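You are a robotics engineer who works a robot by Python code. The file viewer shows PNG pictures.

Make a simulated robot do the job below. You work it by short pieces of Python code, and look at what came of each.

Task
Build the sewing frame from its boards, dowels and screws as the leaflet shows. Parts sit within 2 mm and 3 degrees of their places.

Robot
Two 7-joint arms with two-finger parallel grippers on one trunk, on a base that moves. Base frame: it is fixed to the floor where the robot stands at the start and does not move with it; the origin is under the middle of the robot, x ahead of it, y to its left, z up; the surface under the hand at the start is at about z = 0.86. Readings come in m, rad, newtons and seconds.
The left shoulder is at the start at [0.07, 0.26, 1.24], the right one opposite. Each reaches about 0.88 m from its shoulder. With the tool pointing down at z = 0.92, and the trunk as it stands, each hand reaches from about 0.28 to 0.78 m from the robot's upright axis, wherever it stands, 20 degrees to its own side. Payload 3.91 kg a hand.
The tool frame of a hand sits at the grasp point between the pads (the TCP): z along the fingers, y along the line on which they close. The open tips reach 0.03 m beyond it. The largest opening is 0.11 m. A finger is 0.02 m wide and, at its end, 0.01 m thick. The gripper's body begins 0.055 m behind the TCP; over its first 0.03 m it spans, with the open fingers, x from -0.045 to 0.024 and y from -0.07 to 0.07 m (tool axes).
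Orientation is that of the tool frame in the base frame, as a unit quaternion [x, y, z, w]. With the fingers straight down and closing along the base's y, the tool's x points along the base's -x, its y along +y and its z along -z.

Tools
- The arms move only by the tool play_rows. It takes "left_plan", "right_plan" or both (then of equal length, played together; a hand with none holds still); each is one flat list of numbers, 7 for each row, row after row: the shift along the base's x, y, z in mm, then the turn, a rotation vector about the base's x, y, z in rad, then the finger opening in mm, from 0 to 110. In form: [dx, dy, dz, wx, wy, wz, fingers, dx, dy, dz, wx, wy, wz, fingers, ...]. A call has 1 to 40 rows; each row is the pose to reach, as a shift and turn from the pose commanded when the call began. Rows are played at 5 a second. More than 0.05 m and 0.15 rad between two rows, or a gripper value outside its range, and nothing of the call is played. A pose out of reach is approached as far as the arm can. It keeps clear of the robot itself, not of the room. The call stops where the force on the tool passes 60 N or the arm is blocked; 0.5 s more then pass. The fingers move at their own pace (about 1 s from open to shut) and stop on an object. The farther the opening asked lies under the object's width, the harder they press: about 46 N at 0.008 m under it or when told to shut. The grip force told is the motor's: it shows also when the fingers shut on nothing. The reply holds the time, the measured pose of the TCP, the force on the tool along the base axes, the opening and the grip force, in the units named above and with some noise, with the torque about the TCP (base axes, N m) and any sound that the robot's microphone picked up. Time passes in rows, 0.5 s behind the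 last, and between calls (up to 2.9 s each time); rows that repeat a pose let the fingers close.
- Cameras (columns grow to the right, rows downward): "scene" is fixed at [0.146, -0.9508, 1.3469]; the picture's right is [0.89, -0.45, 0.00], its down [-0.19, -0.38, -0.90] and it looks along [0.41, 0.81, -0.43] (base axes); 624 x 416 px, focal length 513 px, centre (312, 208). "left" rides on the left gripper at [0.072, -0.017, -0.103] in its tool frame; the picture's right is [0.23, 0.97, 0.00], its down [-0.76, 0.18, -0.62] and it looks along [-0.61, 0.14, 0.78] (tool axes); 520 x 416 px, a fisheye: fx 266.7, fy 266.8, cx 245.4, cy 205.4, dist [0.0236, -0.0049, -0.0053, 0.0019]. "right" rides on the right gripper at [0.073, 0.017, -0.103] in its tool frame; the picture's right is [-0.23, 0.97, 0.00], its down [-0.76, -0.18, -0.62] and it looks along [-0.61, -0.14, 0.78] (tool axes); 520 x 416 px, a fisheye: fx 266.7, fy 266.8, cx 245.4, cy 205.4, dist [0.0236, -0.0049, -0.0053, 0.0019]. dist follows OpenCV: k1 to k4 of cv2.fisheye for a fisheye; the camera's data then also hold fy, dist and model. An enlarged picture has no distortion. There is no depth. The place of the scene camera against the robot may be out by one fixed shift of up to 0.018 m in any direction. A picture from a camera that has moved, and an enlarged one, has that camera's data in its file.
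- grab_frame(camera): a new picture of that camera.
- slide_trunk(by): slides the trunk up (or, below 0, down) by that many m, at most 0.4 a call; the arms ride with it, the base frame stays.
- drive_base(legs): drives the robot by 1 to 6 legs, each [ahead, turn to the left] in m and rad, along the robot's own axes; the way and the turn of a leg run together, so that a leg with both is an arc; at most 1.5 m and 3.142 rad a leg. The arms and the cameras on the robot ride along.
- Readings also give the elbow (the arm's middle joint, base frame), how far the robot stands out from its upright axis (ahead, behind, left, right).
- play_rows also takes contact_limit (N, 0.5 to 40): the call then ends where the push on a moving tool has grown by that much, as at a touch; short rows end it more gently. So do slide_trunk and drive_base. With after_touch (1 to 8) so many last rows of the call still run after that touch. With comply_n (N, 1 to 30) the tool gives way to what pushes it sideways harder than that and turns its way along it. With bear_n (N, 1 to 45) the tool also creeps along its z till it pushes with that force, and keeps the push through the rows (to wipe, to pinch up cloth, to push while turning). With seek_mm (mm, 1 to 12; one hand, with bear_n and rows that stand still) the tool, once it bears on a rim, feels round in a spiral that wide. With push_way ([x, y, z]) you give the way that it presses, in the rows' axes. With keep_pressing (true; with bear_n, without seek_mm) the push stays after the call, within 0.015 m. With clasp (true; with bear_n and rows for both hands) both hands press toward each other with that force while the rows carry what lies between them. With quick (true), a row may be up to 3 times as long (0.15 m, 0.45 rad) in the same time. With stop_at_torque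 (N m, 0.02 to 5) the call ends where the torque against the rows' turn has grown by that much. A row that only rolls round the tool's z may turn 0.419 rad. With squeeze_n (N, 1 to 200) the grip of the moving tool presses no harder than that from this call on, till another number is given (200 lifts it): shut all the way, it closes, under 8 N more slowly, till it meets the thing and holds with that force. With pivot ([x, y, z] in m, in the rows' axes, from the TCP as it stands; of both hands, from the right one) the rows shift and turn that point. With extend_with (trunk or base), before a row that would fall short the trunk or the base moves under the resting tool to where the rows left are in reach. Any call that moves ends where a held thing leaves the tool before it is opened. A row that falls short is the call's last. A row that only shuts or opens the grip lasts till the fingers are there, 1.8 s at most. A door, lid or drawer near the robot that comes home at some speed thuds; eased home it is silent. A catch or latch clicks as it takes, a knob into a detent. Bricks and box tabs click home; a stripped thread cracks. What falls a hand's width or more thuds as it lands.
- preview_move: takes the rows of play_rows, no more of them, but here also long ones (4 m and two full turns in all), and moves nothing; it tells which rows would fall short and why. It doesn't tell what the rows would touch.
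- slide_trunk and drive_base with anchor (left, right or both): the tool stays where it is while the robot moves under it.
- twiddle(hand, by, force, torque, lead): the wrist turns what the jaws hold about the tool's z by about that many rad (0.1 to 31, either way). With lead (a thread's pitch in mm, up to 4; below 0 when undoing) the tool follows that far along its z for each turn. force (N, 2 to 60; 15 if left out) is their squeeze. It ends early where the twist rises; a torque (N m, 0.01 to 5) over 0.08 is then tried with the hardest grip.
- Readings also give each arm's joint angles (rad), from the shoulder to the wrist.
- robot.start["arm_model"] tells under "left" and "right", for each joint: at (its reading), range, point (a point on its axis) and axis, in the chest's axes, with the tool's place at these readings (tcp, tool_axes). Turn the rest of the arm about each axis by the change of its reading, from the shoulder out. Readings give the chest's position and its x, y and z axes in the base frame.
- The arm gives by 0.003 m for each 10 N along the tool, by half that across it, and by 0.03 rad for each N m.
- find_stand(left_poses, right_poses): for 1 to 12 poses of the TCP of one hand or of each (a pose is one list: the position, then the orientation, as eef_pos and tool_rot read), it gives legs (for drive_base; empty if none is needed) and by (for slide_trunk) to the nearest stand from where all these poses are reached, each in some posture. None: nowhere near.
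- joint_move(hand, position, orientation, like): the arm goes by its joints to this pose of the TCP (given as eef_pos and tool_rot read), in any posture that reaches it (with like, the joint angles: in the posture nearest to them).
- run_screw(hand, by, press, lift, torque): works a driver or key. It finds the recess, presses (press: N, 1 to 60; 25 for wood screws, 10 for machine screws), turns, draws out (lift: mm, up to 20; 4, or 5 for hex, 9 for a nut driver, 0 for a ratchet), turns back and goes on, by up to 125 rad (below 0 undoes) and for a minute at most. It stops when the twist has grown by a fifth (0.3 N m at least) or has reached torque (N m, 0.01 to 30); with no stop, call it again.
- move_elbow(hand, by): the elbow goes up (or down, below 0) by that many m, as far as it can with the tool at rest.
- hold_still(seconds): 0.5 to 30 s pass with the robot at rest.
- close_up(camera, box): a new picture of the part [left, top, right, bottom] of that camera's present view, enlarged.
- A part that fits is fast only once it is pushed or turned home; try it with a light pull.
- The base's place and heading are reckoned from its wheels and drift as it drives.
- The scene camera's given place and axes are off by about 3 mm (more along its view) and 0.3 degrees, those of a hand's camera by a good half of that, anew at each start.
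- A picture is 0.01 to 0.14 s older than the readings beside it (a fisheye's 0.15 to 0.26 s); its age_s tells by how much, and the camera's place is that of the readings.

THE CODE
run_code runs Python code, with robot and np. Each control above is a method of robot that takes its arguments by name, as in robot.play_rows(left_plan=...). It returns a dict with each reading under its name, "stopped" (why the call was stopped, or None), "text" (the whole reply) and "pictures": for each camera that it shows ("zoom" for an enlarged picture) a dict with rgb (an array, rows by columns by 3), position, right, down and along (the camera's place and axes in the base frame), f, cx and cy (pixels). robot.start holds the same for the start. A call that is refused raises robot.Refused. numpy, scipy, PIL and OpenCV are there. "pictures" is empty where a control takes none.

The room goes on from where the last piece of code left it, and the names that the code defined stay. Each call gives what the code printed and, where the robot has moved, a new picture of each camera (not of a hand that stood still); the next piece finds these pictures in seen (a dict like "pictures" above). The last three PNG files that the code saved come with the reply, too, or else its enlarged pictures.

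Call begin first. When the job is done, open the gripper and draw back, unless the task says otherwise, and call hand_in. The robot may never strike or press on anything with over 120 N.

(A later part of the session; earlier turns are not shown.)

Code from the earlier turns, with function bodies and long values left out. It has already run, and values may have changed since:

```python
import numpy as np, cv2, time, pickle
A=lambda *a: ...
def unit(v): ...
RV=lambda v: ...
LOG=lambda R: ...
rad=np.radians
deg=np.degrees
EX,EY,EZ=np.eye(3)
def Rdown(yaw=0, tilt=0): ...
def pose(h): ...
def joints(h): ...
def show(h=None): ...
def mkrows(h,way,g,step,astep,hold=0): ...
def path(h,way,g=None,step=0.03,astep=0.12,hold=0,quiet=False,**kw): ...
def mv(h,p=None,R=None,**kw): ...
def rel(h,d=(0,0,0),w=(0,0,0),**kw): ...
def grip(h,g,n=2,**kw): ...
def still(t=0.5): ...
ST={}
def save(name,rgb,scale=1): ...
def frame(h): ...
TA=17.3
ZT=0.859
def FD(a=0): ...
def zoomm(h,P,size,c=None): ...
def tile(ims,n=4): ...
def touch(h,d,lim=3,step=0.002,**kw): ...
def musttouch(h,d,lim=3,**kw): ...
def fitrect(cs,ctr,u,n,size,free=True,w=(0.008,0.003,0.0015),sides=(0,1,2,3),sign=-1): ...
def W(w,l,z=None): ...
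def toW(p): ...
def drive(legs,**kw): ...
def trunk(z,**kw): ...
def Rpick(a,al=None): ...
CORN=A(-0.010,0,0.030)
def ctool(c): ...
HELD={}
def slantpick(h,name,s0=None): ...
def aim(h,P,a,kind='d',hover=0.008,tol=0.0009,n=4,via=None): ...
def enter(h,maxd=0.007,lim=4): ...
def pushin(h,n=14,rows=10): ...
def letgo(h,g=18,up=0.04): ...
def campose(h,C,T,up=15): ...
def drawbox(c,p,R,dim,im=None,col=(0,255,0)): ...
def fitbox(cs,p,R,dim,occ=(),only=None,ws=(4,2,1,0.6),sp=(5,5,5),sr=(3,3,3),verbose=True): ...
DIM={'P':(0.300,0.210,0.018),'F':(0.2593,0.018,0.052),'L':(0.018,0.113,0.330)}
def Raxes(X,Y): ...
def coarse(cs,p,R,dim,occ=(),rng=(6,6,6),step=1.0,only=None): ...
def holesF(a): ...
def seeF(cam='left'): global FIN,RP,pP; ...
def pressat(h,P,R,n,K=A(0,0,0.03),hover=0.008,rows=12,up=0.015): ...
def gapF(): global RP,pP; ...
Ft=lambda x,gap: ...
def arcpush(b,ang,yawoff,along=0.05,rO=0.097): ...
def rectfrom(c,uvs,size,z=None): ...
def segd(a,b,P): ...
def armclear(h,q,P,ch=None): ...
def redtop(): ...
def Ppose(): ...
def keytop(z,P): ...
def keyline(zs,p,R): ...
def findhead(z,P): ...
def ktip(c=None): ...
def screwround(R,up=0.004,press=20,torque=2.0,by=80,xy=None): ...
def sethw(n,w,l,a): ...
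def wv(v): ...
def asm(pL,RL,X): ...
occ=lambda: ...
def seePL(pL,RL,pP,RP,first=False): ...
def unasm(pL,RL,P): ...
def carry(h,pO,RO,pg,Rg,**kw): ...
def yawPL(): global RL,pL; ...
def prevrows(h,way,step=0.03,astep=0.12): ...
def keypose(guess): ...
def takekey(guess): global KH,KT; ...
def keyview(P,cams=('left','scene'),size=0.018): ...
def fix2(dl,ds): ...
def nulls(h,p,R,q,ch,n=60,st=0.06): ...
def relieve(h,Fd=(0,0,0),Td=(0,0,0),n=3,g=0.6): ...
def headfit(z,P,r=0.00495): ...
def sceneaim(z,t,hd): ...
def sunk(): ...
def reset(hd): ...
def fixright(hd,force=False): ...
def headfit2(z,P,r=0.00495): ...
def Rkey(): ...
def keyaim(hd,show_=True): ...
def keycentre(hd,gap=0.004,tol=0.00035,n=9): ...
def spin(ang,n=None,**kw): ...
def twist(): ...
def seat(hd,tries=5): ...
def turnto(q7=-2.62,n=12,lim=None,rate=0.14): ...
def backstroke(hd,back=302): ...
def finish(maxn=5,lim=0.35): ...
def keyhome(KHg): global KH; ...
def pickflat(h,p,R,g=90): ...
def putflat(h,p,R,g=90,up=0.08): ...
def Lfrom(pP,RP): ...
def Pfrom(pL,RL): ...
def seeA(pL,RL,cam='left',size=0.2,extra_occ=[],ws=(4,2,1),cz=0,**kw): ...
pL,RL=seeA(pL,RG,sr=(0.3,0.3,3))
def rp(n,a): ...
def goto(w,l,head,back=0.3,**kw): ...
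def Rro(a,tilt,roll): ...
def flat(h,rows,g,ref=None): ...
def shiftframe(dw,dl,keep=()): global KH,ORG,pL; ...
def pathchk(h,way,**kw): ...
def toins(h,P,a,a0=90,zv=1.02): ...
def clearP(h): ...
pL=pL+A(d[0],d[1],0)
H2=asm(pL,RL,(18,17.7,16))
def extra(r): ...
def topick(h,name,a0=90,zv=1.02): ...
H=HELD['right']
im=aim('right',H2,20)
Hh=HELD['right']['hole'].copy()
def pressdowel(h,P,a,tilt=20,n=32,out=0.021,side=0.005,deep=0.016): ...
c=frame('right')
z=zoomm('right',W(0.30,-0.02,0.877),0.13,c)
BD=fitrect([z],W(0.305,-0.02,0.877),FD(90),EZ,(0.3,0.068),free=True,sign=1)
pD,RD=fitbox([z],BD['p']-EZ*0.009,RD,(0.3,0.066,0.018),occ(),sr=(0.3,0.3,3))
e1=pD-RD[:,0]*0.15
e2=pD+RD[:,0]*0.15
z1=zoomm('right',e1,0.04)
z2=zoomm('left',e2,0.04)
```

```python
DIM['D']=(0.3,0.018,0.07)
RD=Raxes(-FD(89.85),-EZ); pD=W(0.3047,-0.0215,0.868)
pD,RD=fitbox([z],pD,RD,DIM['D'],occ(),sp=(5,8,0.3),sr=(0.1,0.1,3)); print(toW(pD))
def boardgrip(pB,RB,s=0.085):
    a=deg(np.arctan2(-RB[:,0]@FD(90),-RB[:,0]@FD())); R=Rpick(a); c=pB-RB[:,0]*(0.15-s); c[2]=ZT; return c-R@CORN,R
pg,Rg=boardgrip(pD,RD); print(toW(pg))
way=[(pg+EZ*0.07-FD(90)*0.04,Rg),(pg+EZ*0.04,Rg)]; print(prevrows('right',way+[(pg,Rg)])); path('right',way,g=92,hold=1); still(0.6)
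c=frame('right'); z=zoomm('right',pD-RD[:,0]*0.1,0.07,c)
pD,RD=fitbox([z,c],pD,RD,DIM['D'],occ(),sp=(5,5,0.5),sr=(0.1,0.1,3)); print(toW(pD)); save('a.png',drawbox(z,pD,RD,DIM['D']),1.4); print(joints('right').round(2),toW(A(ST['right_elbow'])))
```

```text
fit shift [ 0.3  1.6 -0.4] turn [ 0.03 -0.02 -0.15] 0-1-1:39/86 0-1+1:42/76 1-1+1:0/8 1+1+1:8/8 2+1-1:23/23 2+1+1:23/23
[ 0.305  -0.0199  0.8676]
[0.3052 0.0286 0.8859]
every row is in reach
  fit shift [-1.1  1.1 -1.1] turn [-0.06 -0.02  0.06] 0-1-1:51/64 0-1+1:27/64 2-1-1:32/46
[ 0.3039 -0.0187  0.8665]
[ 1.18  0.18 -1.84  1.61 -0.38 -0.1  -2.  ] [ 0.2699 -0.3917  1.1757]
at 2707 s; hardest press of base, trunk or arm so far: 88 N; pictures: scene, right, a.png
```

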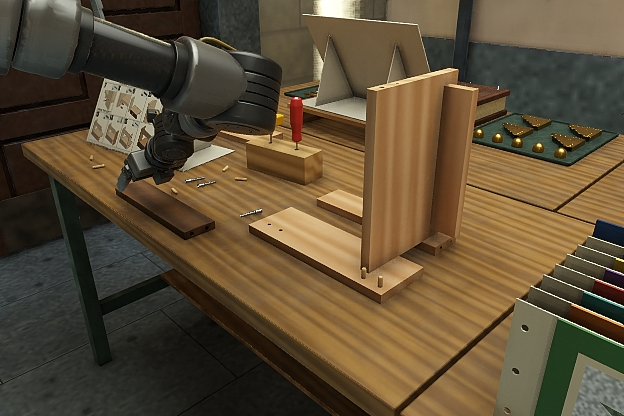

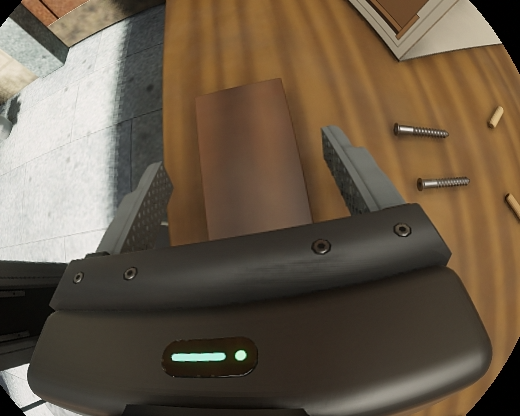

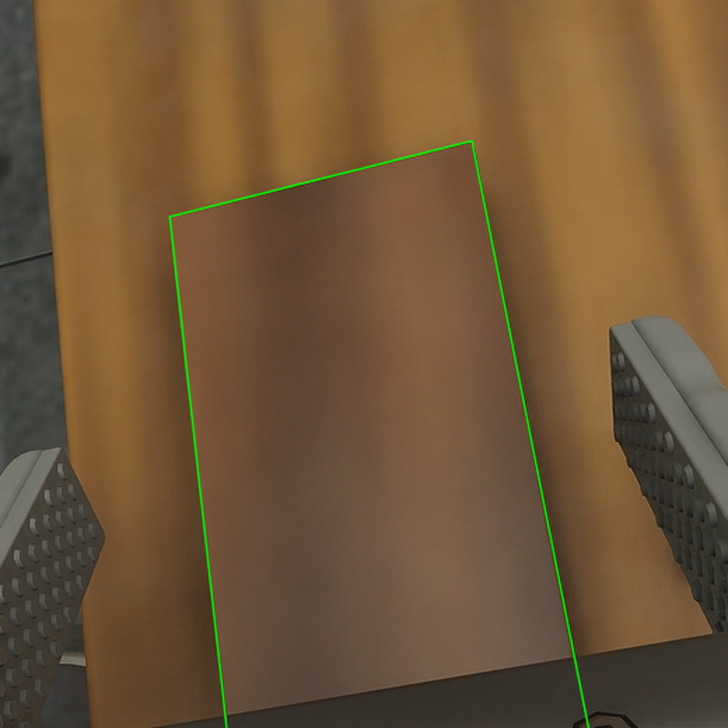

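```python
def grabboard(h,pB,RB,dim,s=0.085):
    pg,Rg=boardgrip(pB,RB,s)
    mv(h,pg+EZ*0.028,Rg,g=85,step=0.015,hold=1); r=mv(h,pg+EZ*0.006,Rg,step=0.006,contact_limit=4,hold=1); assert r['stopped'] is None
    musttouch(h,(0,0,-0.012),2,step=0.001); still(0.5); p,R=pose(h); zc=(p+R@CORN)[2]; assert zc<ZT+0.0035,zc
    rel(h,(0,0,0.0005)); grip(h,0,2); still(0.5); print('  corner',round(zc,4),'gap',ST[h+'_finger_gap'],ST[h+'_force'])
    c=frame(h); z=zoomm(h,pB-RB[:,0]*0.11,0.07,c); pB,RB=fitbox([z,c],pB,RB,dim,occ(),sp=(5,5,0.7),sr=(0.15,0.15,3)); pc,Rc=ctool(z); inn=(Rc.T@(pB-pc),Rc.T@RB)
    rel(h,(0,0,0.03),step=0.006); still(0.6); print('  ',ST[h+'_mean force'],ST[h+'_wrist_torque'])
    c=frame(h); pc,Rc=ctool(c); pB,RB=pc+Rc@inn[0],Rc@inn[1]; z=zoomm(h,pB-RB[:,0]*0.11,0.07,c); save('a.png',drawbox(z,pB,RB,dim),1.4)
    save('b.png',drawbox(zoomm('scene',pB,0.16),pB,RB,dim),1.4); return inn
BIN=grabboard('right',pD,RD,DIM['D']); print(BIN)
```

```text
corner 0.8597 gap 0.0698 [-0.8, -0.2, 0.2]
  fit shift [-3.7 -0.5  0.6] turn [ 0.1  -0.06  0.26] 0-1-1:26/40 0-1+1:47/68 2-1-1:32/46
   [0.46, 0.01, -2.31] [0.14, 0.04, -0.01]
(array([-0.0487, -0.0014, -0.0248]), array([[-0.6458, -0.7635, -0.0001],
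       [ 0.    , -0.0002,  1.    ],
       [-0.7635,  0.6458,  0.0002]]))
at 2716 s; hardest press of base, trunk or arm so far: 88 N; pictures: scene, right, a.png, b.png
```

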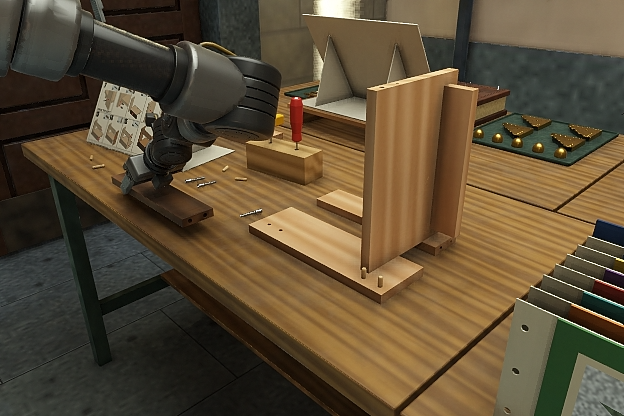

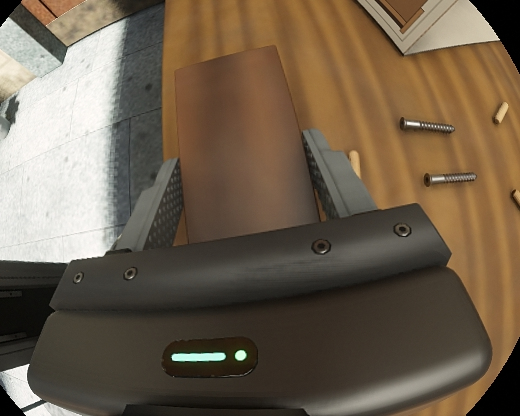

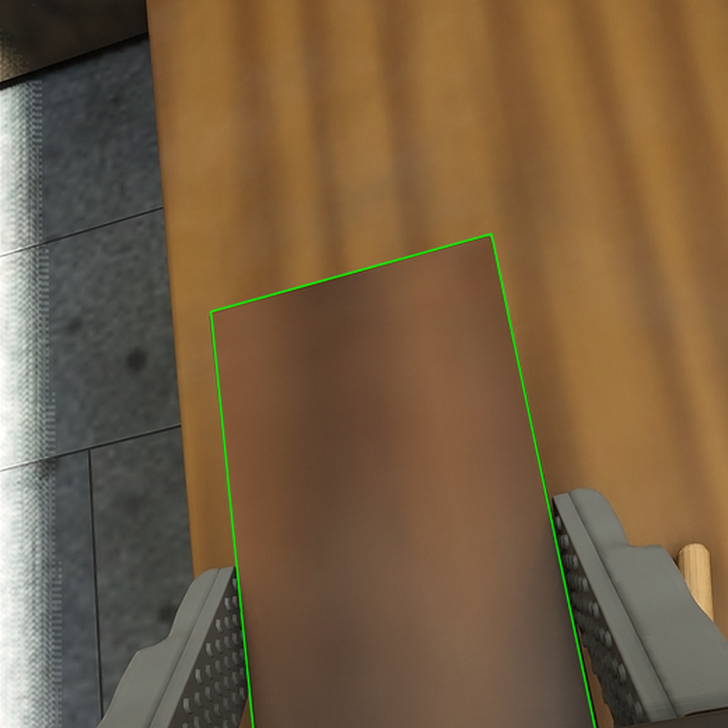

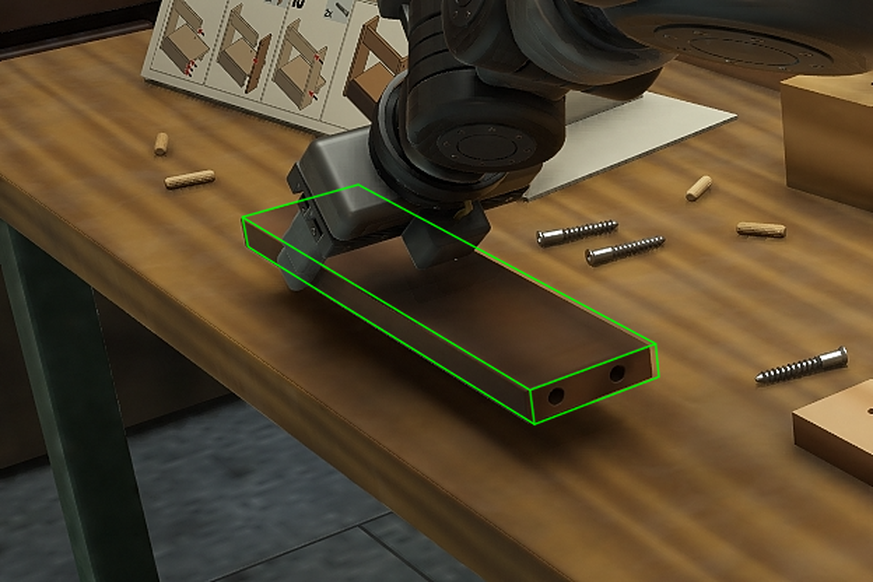

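```python
def held(h,inn,c=None):
    pc,Rc=ctool(c if c is not None else frame(h)); return pc+Rc@inn[0],Rc@inn[1]
def handfor(inn,pB,RB): R=RB@inn[1].T; return pB-R@inn[0],R
def boxpts(p,R,dim,n=5):
    g=[np.linspace(-d/2,d/2,n if d>0.03 else 2) for d in dim]; return p+np.stack(np.meshgrid(*g,indexing='ij'),-1).reshape(-1,3)@R.T
def boxdist(Q,p,R,dim): return np.linalg.norm(np.maximum(np.abs((Q-p)@R)-A(dim)/2,0),axis=-1).min()
RL=Raxes(EZ,unit(A(RL[0,1],RL[1,1],0))); pL[2]=0.8665
pDg=asm(pL,RL,(168,17.7,35)); pe,Re=handfor(BIN,pDg+EZ*0.04,RL)
p0=pose('right')[0]
way=[(A(p0[0],p0[1],1.0)-FD(90)*0.03,Rpick(90)),(W(0.31,-0.12,1.04),Rro(80,48,-120)),(W(0.28,-0.2,1.04),Rro(65,45,-60)),(W(0.28,-0.32,1.04),Rro(35,40,0)),(pe-FD()*0.06+EZ*0.01,Re),(pe-FD()*0.012,Re)]
rows=mkrows('right',way,0,0.03,0.12)
print([ (round(boxdist(Q,*Pfrom(pL,RL),DIM['P']),3),round(Q[:,2].min(),3),round(toW(Q)[:,0].max(),2)) for Q in [boxpts(p+R@BIN[0],R@BIN[1],DIM['D']) for p,R in rows[::4]]])
for wp in way:
    pathchk('right',[wp],step=0.02,astep=0.08); print(joints('right').round(2),toW(A(ST['right_elbow'])).round(2),clearP('right'))
```

```text
[(np.float64(0.324), np.float64(0.914), np.float64(0.34)), (np.float64(0.29), np.float64(0.973), np.float64(0.35)), (np.float64(0.294), np.float64(0.973), np.float64(0.38)), (np.float64(0.321), np.float64(0.97), np.float64(0.38)), (np.float64(0.348), np.float64(0.956), np.float64(0.37)), (np.float64(0.336), np.float64(0.944), np.float64(0.37)), (np.float64(0.307), np.float64(0.937), np.float64(0.37)), (np.float64(0.254), np.float64(0.935), np.float64(0.36)), (np.float64(0.208), np.float64(0.936), np.float64(0.35)), (np.float64(0.182), np.float64(0.94), np.float64(0.33)), (np.float64(0.086), np.float64(0.933), np.float64(0.34)), (np.float64(0.066), np.float64(0.926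), np.float64(0.34))]
[ 1.31  0.29 -1.77  1.83 -0.48 -0.14 -1.87] [ 0.28 -0.43  1.22] 0.088
[ 1.31  0.62 -1.62  2.1  -0.64 -0.21 -0.73] [ 0.23 -0.55  1.24] 0.118
[ 1.27  0.83 -1.62  2.33 -0.67 -0.44  0.5 ] [ 0.18 -0.61  1.25] 0.154
[ 1.38  1.06 -1.72  2.48 -0.78 -0.7   1.98] [ 0.12 -0.66  1.28] 0.186
[ 1.27  1.43 -1.64  2.22 -0.64 -0.64  1.98] [-0.01 -0.71  1.3 ] 0.138
[ 1.37  1.31 -1.74  2.08 -0.62 -0.61  1.99] [ 0.03 -0.7   1.3 ] 0.098
at 2733 s; hardest press of base, trunk or arm so far: 88 N; pictures: scene, right
```

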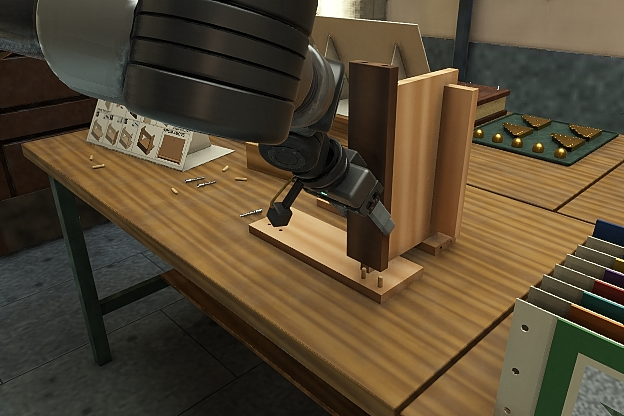

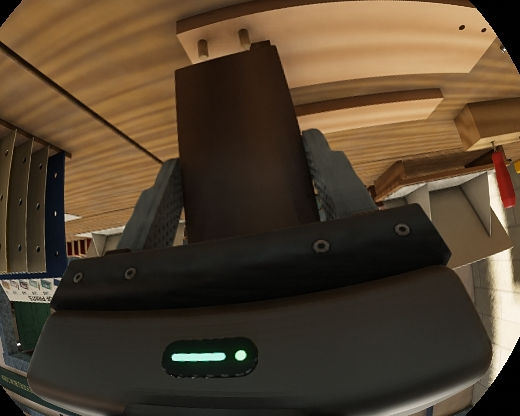

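```python
p,R=campose('left',W(0.40,-0.18,1.03),W(0.40,-0.51,0.93),up=8); print(toW(p))
way=[(W(0.36,0.0,1.2),None),(p+EZ*0.1+FD(90)*0.08,R),(p,R)]; print(prevrows('left',way)); path('left',way,g=100,hold=1); still(0.6); print(joints('left').round(2))
def seeB(Xg,dim,cams=('right','left'),upd_=True):
    """pose of the held board against its place, from each camera"""
    global pL,RL
    out={};ims=[]
    for cn in cams:
        c=frame(cn); pB,RB=held('right',BIN); end=pB-RB[:,0]*0.15
        z1=zoomm(cn,asm(pL,RL,(30,Xg[1],Xg[2])),0.05,c); z2=zoomm(cn,asm(pL,RL,(50,50,(Xg[2]+165)/2)),0.15,c)
        o=occ(); pl,Rl=SEEN.get(cn,(pL,RL))
        pl,Rl=fitbox([z1,z2],pl,Rl,DIM['L'],o+[(*Pfrom(pl,Rl),DIM['P']),(pB,RB,A(dim)+0.004)]+OTHER(pl,Rl),sp=(5,5,1.5),sr=(0.3,0.3,2),verbose=False); SEEN[cn]=(pl,Rl)
        if cn=='right': pB,RB=held('right',BIN,z1); pb,Rb=fitbox([z1,z2],pB,RB,dim,o,ws=(1.5,1,0.6),sp=(0.5,0.5,0.5),sr=(0.2,0.2,0.2),verbose=False)
        else:
            pb=pl+Rl@SEEN['right'][1].T@(out['right'][0]-SEEN['right'][0]); pb,Rb=fitbox([z1,z2],pb,RB,dim,o,ws=(3,2,1,0.6),sp=(5,1,5),sr=(0.2,1,0.5),verbose=False)
        e=Rl.T@(pb-Rb[:,0]*0.15-asm(pl,Rl,(18,Xg[1],Xg[2])))*1000; t=deg(LOG(Rl.T@Rb)); out[cn]=(pb,Rb,e,t)
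        print('  %s: end at (up,back,Z)'%cn,e.round(1),'turn',t.round(2))
        ims.append(drawbox(z1,pb,Rb,dim,drawbox(z1,pl,Rl,DIM['L'])))
    save('a.png',tile(ims,2),1.4); return out
SEEN={}; OTHER=lambda p,R:[]
out=seeB((168,17.7,35),DIM['D'])
```

```text
[ 0.4175 -0.3038  1.0522]
every row is in reach
[ 1.32  0.03 -1.75  1.24 -0.23  0.19  1.29]
  right: end at (up,back,Z) [ 42.3 -12.4  -0. ] turn [-0.56 -0.58 -0.19]
  left: end at (up,back,Z) [ 43.8 -13.4   1.4] turn [-0.94 -0.02  0.11]
at 2739 s; hardest press of base, trunk or arm so far: 88 N; pictures: scene, left, a.png
```

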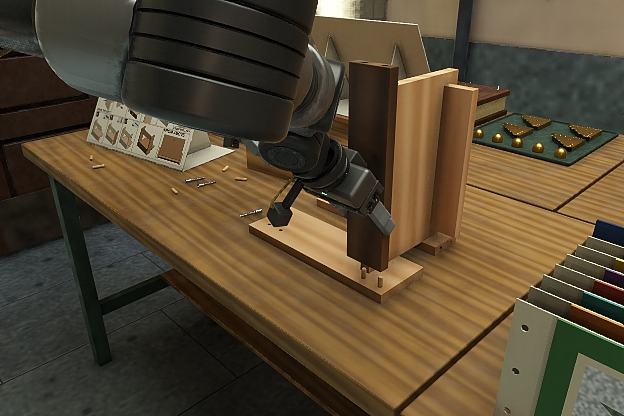

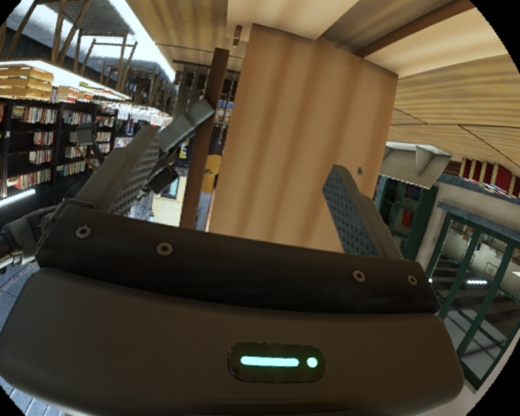

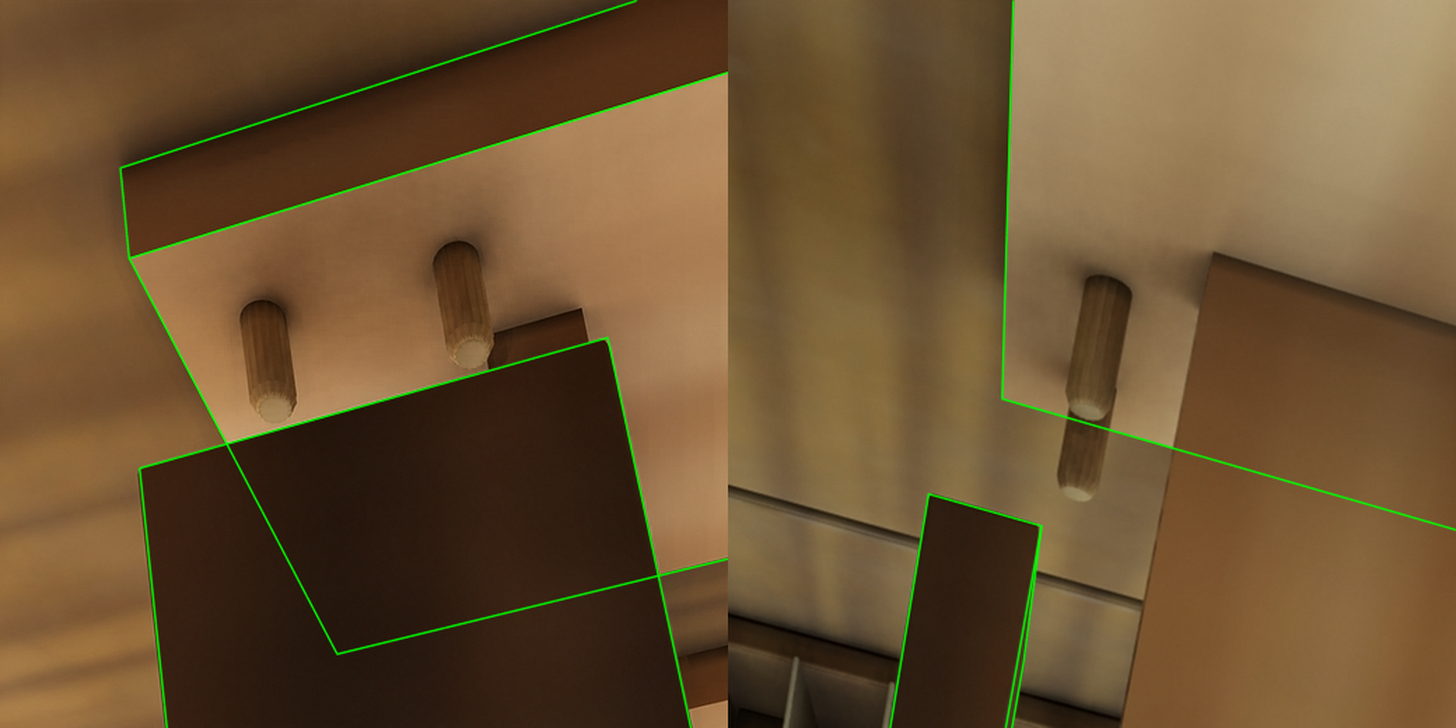

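```python
def stepB(out,up,gain=1.0,dY=0.0,dZ=0.0):
    er,tr=out['right'][2:]; el,tl=out['left'][2:]; Rl=SEEN['right'][1]
    e=A((er[0]+el[0])/2-up,el[1]-dY,er[2]-dZ)*0.001; t=rad(1)*A(tr[0],tr[1],(tr[2]+tl[2])/2)
    pb,Rb=out['right'][:2]; end=pb-Rb[:,0]*0.15; dR=RV(-Rl@t*gain); p,R=pose('right'); pc=ctool(frame('right'))[0]
    mv('right',p+(end+dR@(pc-end)-pc)-Rl@e*gain,dR@R,step=0.004,hold=1); still(0.6)
stepB(out,23,dY=-0.3); out=seeB((168,17.7,35),DIM['D'])
stepB(out,22,0.7,dY=-0.3); out=seeB((168,17.7,35),DIM['D'])
```

```text
right: end at (up,back,Z) [21.  -0.4 -0.6] turn [0.08 0.29 0.08]
  left: end at (up,back,Z) [23.  -2.1  0.4] turn [0.09 0.66 0.25]
  right: end at (up,back,Z) [21.9  1.9 -0. ] turn [ 0.23 -0.02 -0.29]
  left: end at (up,back,Z) [23.6  0.1  0.6] turn [ 0.13  0.42 -0.1 ]
at 2742 s; hardest press of base, trunk or arm so far: 88 N; pictures: scene, right, a.png
```

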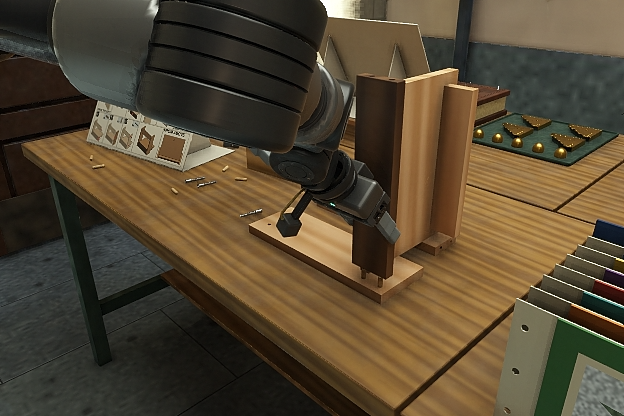

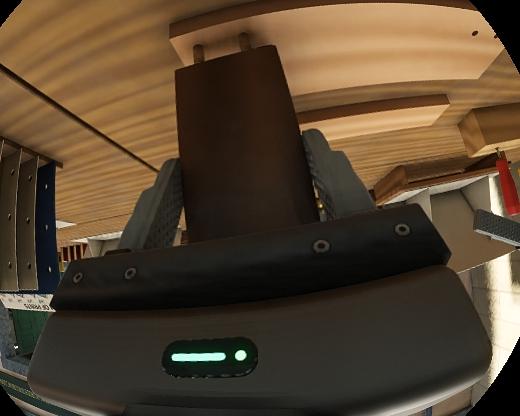

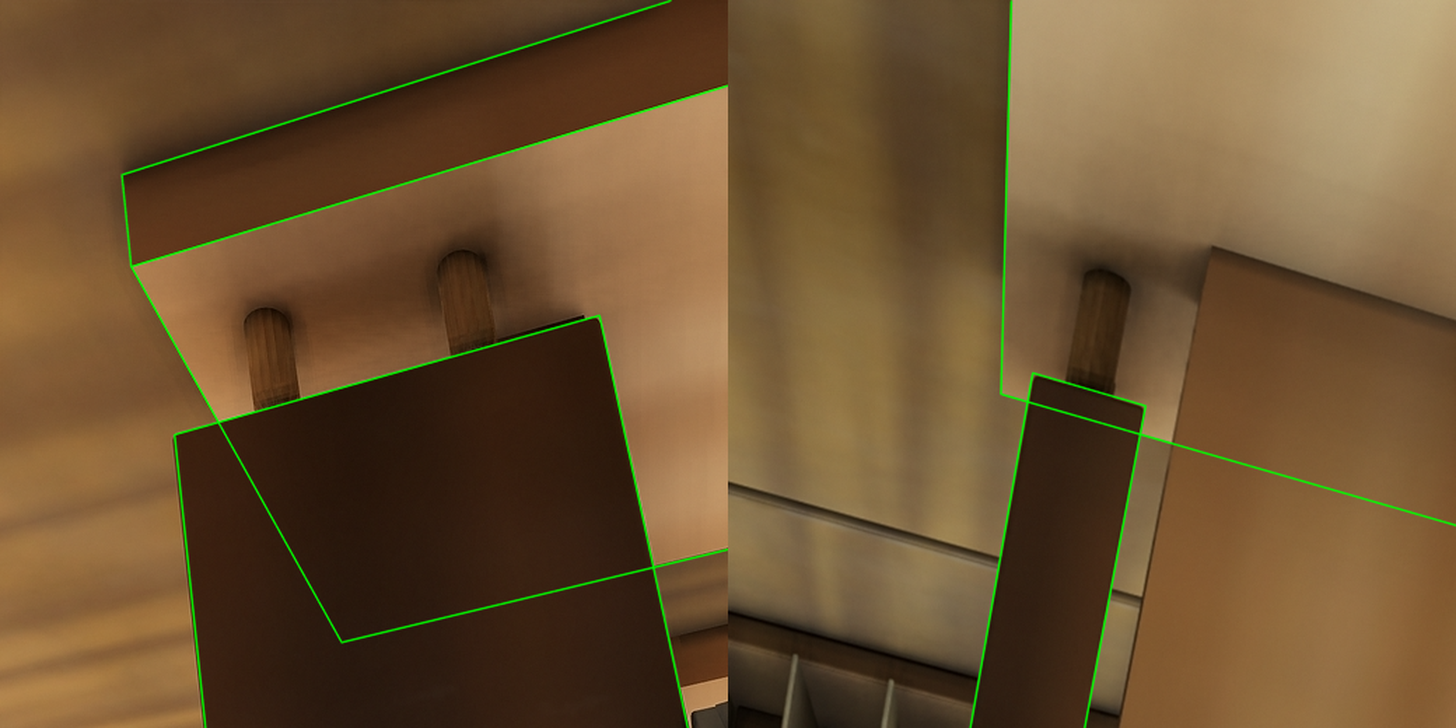

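```python
z0=pose('right')[0][2]
r=touch('right',(0,0,-0.014),6,step=0.001); still(0.6); print(r['stopped'] is not None,(pose('right')[0][2]-z0)*1000,ST['right_mean force'],ST['right_wrist_torque'])
out=seeB((168,17.7,35),DIM['D'])
```

```text
True -9.600000000000053 [-0.4, 0.02, -2.12] [-0.06, 0.12, -0.03]
  right: end at (up,back,Z) [13.8  0.9  0.4] turn [-0.02 -0.06 -0.05]
  left: end at (up,back,Z) [15.4 -0.5  0.6] turn [0.05 0.2  0.02]
at 2746 s; hardest press of base, trunk or arm so far: 88 N; pictures: scene, right, a.png
```

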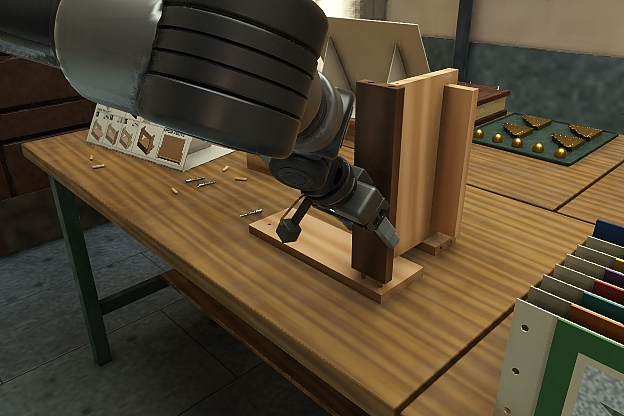

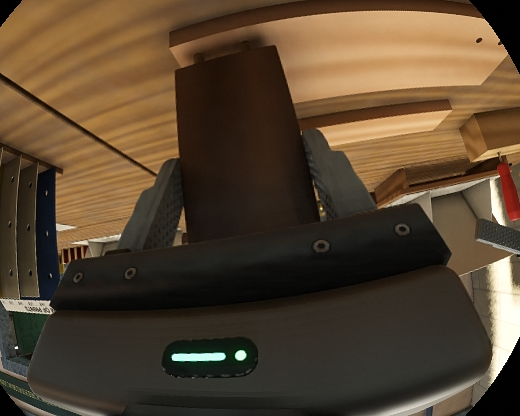

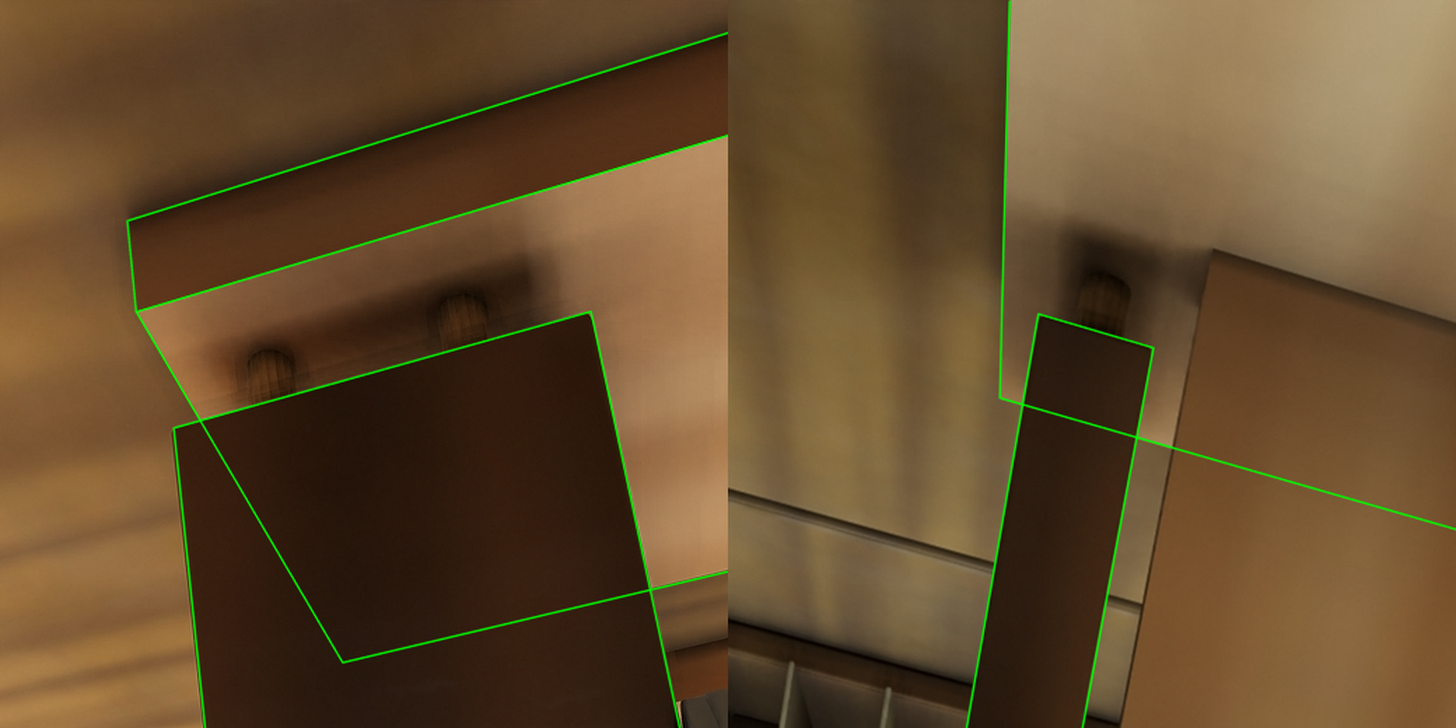

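```python
z0=pose('right')[0][2]
r=touch('right',(0,0,-0.026),40,step=0.001); still(0.6); print(r['stopped'],(pose('right')[0][2]-z0)*1000,ST['right_mean force'],ST['right_wrist_torque'],ST['right_finger_gap'])
out=seeB((168,17.7,35),DIM['D'])
```

```text
None -7.099999999999995 [-1.3, -6.39, 34.66] [-0.1, -0.5, -0.03] 0.0697
  right: end at (up,back,Z) [6.7 3.  0.5] turn [-0.25 -0.19 -2.4 ]
  left: end at (up,back,Z) [ 8.  -0.4  1.7] turn [-0.17  0.85 -0.26]
at 2752 s; hardest press of base, trunk or arm so far: 88 N; pictures: scene, right, left, a.png
```

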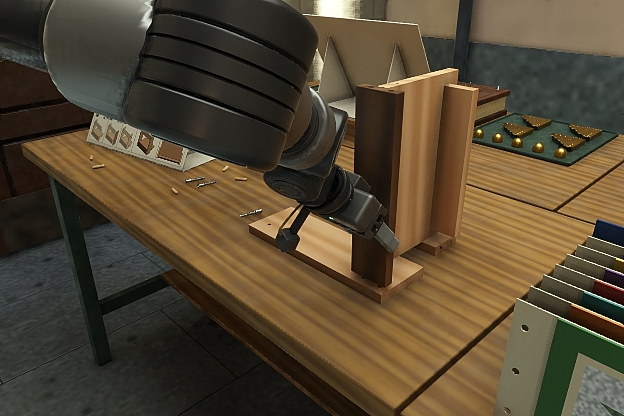

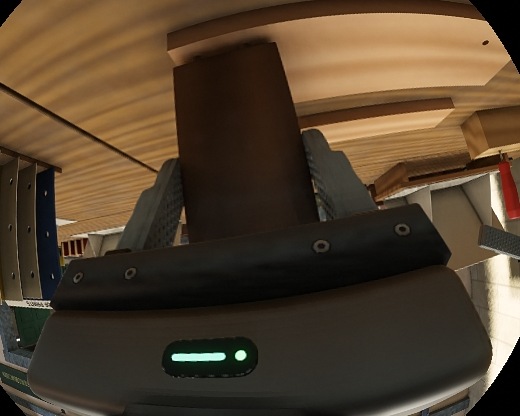

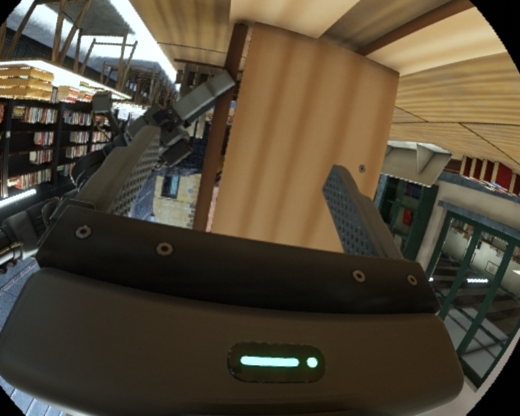

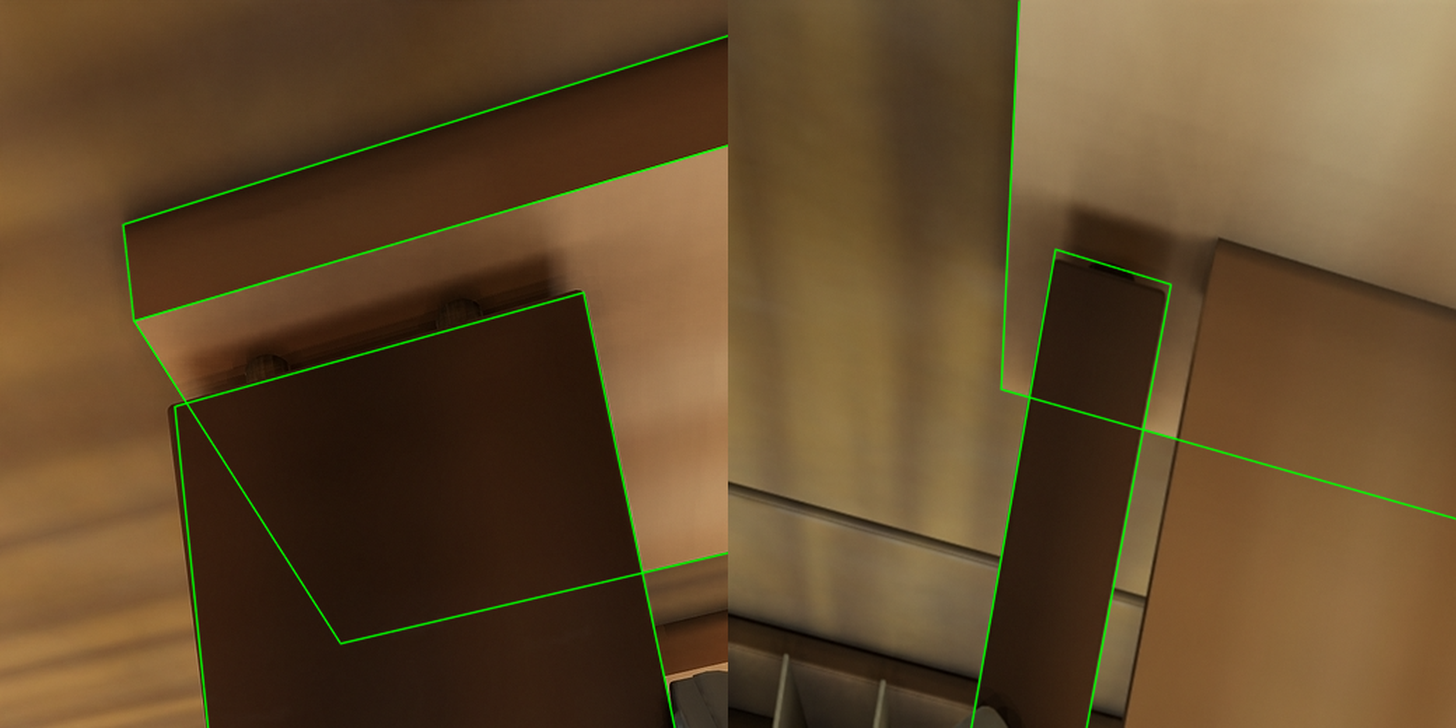

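```python
rel('right',(0,0,0.012),step=0.002,hold=1); relieve('right',n=4,g=1.2)
grip('right',88,2); still(0.5); print(ST['right_mean force'])
p,R=pose('left'); path('left',[(p+FD(90)*0.12+EZ*0.08,R),(W(0.34,0.03,1.30),Rdown(TA-70,35))],g=20)
trunk(1.40,anchor='right'); drive([(0,rad(-26))],anchor='right'); drive([(0.05,0)],anchor='right'); show()
c=frame('right'); z1=zoomm('right',asm(pL,RL,(50,50,100)),0.15,c); pl,Rl=SEEN['right']; pB=asm(pl,Rl,(177,17.7,35))
pl=coarse([z1],pl,Rl,DIM['L'],occ(),rng=(8,8,0),step=1); pl,Rl=fitbox([z1],pl,Rl,DIM['L'],occ()+[(*Pfrom(pl,Rl),DIM['P']),(pB,Rl,DIM['D'])],sr=(0.3,0.3,3)); pL,RL=pl,Rl; pB=asm(pl,Rl,(177,17.7,35))
save('a.png',drawbox(z1,pB,Rl,DIM['D'],drawbox(z1,pl,Rl,DIM['L'])),1.4); p,R=pose('right'); print(Rl.T@(p-pB))
```

```text
strain [ 0.4 -2.5 10.6] [ 0.05 -0.66 -0.14]
  strain [-1.  -1.4  6.7] [ 0.19 -0.16  0.14]
  strain [0.2 1.3 3.2] [-0.01  0.1  -0.28]
  strain [-0.2  0.6  3.1] [-0.2  -0.12 -0.03]
[-0.01, -0.07, 0.06]
trunk  1.3982
drive  (array([-0.1337, -0.0672]), -29.12, 1.4028)
drive  (array([-0.0862, -0.0937]), -29.17, 1.4021)
left p [ 0.4191 -0.0753  1.3726] z [ 0.112 -0.563 -0.818] x [-0.159  0.803 -0.575] F [0.0, -0.3, -1.2] T [0.01, 0.0, -0.02] gap 0.0205 gf 0.1 q [ 2.14  0.73 -1.64  2.17 -0.98  0.3   2.07]
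right p [ 0.5124 -0.3827  0.9801] z [ 0.641  0.189 -0.744] x [-0.712 -0.216 -0.668] F [1.6, -2.0, 0.1] T [0.02, 0.02, 0.0] gap 0.0877 gf 1.3 q [ 1.17  0.61 -1.74  1.62 -0.39 -0.57  1.68]
  coarse [-8. -8.  0.] 4.21
  fit shift [ 0.8 -0.9  1.2] turn [-0.58 -0.24  1.52] 0-1-1:2/8 1-1+1:0/11 1+1+1:17/26 2-1-1:34/79 2+1-1:36/77 2+1+1:47/66
[-0.0553 -0.0167  0.0067]
at 2772 s; hardest press of base, trunk or arm so far: 88 N; pictures: scene, right, left, a.png
```

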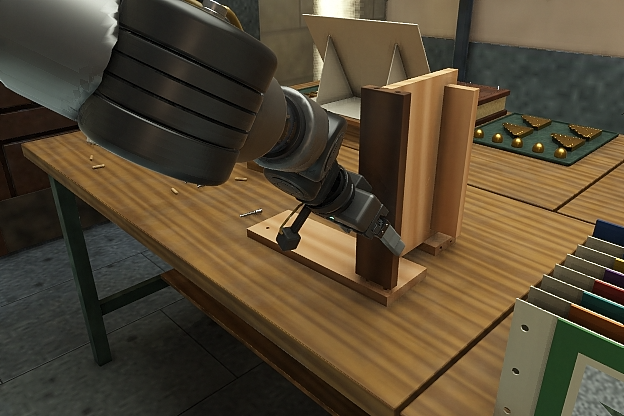

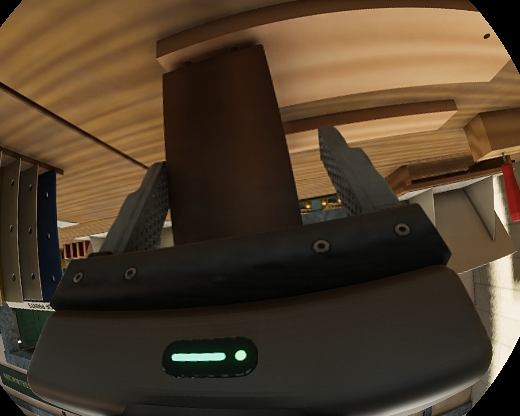

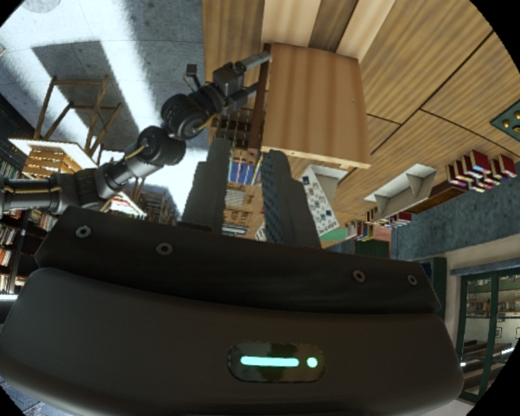

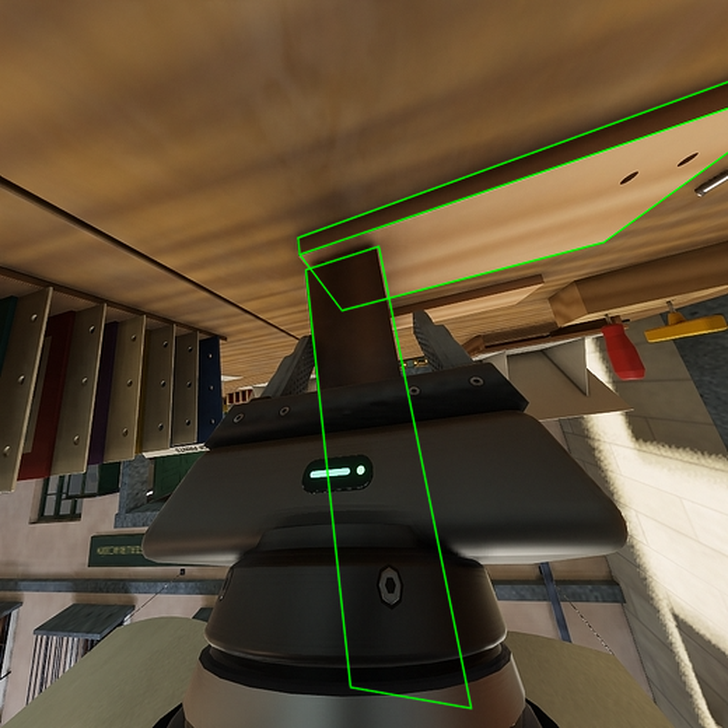

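```python
import inspect,time,os
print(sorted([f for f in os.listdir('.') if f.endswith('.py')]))
names=['mv','rel','path','pathchk','prevrows','touch','musttouch','bear','relieve','grip','still','pose','show','upd','seeA','seeB','stepB','handfor','held','asm','Rdown','Rfw','Rro','zoomm','frame','tile','drawbox','fitbox']
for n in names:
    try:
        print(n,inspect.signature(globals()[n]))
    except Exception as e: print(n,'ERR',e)
r=robot.hold_still(seconds=0.6)
print(r['text'][:2500])
```

```text
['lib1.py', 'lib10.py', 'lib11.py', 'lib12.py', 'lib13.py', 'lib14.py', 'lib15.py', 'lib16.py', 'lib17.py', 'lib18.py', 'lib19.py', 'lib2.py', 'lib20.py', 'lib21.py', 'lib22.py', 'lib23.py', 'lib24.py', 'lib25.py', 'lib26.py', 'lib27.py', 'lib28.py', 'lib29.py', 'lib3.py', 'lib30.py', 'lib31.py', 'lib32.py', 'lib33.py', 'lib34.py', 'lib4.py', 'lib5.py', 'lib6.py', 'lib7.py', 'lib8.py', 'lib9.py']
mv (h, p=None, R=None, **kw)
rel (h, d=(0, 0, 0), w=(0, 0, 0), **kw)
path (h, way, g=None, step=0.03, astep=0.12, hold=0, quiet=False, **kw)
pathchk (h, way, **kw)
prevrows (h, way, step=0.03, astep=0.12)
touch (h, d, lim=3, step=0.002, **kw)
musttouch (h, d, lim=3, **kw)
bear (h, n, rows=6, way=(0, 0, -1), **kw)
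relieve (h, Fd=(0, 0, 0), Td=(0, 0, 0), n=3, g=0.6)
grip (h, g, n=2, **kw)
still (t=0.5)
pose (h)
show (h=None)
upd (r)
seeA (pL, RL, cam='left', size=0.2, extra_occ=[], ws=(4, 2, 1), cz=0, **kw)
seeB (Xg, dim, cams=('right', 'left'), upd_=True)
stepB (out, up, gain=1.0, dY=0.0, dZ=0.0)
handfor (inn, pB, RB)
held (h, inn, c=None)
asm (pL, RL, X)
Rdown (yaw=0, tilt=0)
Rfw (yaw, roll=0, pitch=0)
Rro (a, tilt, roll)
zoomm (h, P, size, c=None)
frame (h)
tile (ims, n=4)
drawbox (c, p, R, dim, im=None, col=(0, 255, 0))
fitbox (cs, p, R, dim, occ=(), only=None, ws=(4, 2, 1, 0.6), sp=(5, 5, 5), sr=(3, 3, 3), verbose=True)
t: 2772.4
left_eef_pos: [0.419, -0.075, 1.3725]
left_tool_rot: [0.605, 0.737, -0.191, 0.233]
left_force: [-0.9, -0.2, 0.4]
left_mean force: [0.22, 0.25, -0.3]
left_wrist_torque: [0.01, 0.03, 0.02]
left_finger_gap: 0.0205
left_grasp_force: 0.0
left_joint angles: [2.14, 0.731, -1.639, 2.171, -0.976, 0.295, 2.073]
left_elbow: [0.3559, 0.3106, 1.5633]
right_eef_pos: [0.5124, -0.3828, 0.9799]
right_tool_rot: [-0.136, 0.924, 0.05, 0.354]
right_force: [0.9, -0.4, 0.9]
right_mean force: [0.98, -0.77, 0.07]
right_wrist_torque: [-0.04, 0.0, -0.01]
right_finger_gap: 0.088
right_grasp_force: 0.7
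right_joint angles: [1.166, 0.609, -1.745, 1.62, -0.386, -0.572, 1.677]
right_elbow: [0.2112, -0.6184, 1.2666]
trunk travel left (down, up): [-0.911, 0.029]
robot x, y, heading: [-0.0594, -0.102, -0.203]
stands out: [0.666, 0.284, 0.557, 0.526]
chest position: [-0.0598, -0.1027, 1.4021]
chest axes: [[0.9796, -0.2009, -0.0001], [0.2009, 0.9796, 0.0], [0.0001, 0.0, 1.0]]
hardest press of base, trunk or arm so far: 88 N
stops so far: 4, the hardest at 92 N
at 2772 s; hardest press of base, trunk or arm so far: 88 N; pictures: scene
```

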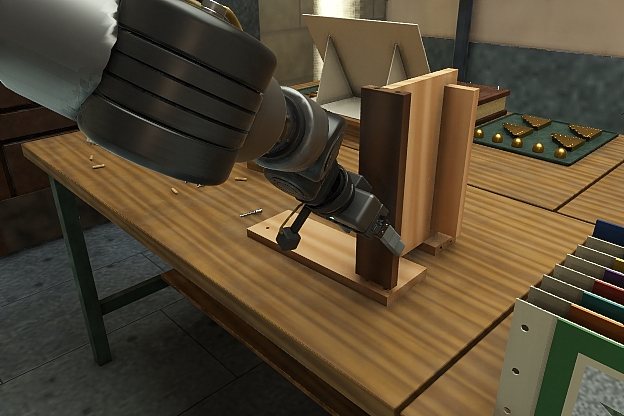

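```python
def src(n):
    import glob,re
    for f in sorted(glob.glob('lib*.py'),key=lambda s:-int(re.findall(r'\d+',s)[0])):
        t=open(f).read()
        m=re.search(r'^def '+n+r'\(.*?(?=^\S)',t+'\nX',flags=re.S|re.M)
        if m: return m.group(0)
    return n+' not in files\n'
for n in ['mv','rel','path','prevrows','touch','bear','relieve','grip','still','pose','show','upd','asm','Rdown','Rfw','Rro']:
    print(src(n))
```

```text
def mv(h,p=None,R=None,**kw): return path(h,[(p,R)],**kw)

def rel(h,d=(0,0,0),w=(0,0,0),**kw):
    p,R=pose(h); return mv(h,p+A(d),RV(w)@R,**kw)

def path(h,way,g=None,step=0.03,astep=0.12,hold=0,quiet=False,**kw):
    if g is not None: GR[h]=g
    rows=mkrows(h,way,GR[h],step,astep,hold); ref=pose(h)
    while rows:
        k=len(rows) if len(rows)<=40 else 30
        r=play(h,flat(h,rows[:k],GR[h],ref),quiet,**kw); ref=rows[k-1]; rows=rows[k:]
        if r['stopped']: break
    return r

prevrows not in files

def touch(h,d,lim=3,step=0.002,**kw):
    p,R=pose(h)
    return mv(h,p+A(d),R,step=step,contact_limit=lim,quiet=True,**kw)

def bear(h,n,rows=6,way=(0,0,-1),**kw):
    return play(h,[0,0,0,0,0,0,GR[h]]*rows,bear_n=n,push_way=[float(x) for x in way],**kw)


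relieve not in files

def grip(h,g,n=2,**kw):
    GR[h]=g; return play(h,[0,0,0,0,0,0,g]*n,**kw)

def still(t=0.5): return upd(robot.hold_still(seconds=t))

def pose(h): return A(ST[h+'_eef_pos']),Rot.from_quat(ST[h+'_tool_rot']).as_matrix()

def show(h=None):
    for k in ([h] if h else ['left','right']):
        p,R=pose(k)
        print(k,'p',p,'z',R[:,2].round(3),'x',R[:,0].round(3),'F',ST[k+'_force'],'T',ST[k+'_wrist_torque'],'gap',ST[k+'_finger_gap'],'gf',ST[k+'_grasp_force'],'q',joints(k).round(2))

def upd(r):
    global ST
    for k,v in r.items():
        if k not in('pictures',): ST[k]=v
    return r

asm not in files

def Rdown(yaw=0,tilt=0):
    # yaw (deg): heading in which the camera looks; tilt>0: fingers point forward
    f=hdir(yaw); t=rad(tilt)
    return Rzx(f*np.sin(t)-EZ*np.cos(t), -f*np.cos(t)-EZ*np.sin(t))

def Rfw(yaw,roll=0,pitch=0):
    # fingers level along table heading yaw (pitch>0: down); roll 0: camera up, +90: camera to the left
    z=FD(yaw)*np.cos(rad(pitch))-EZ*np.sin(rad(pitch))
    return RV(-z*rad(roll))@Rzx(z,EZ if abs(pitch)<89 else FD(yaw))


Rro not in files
at 2772 s; hardest press of base, trunk or arm so far: 88 N; pictures: none, as the robot has not moved
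```

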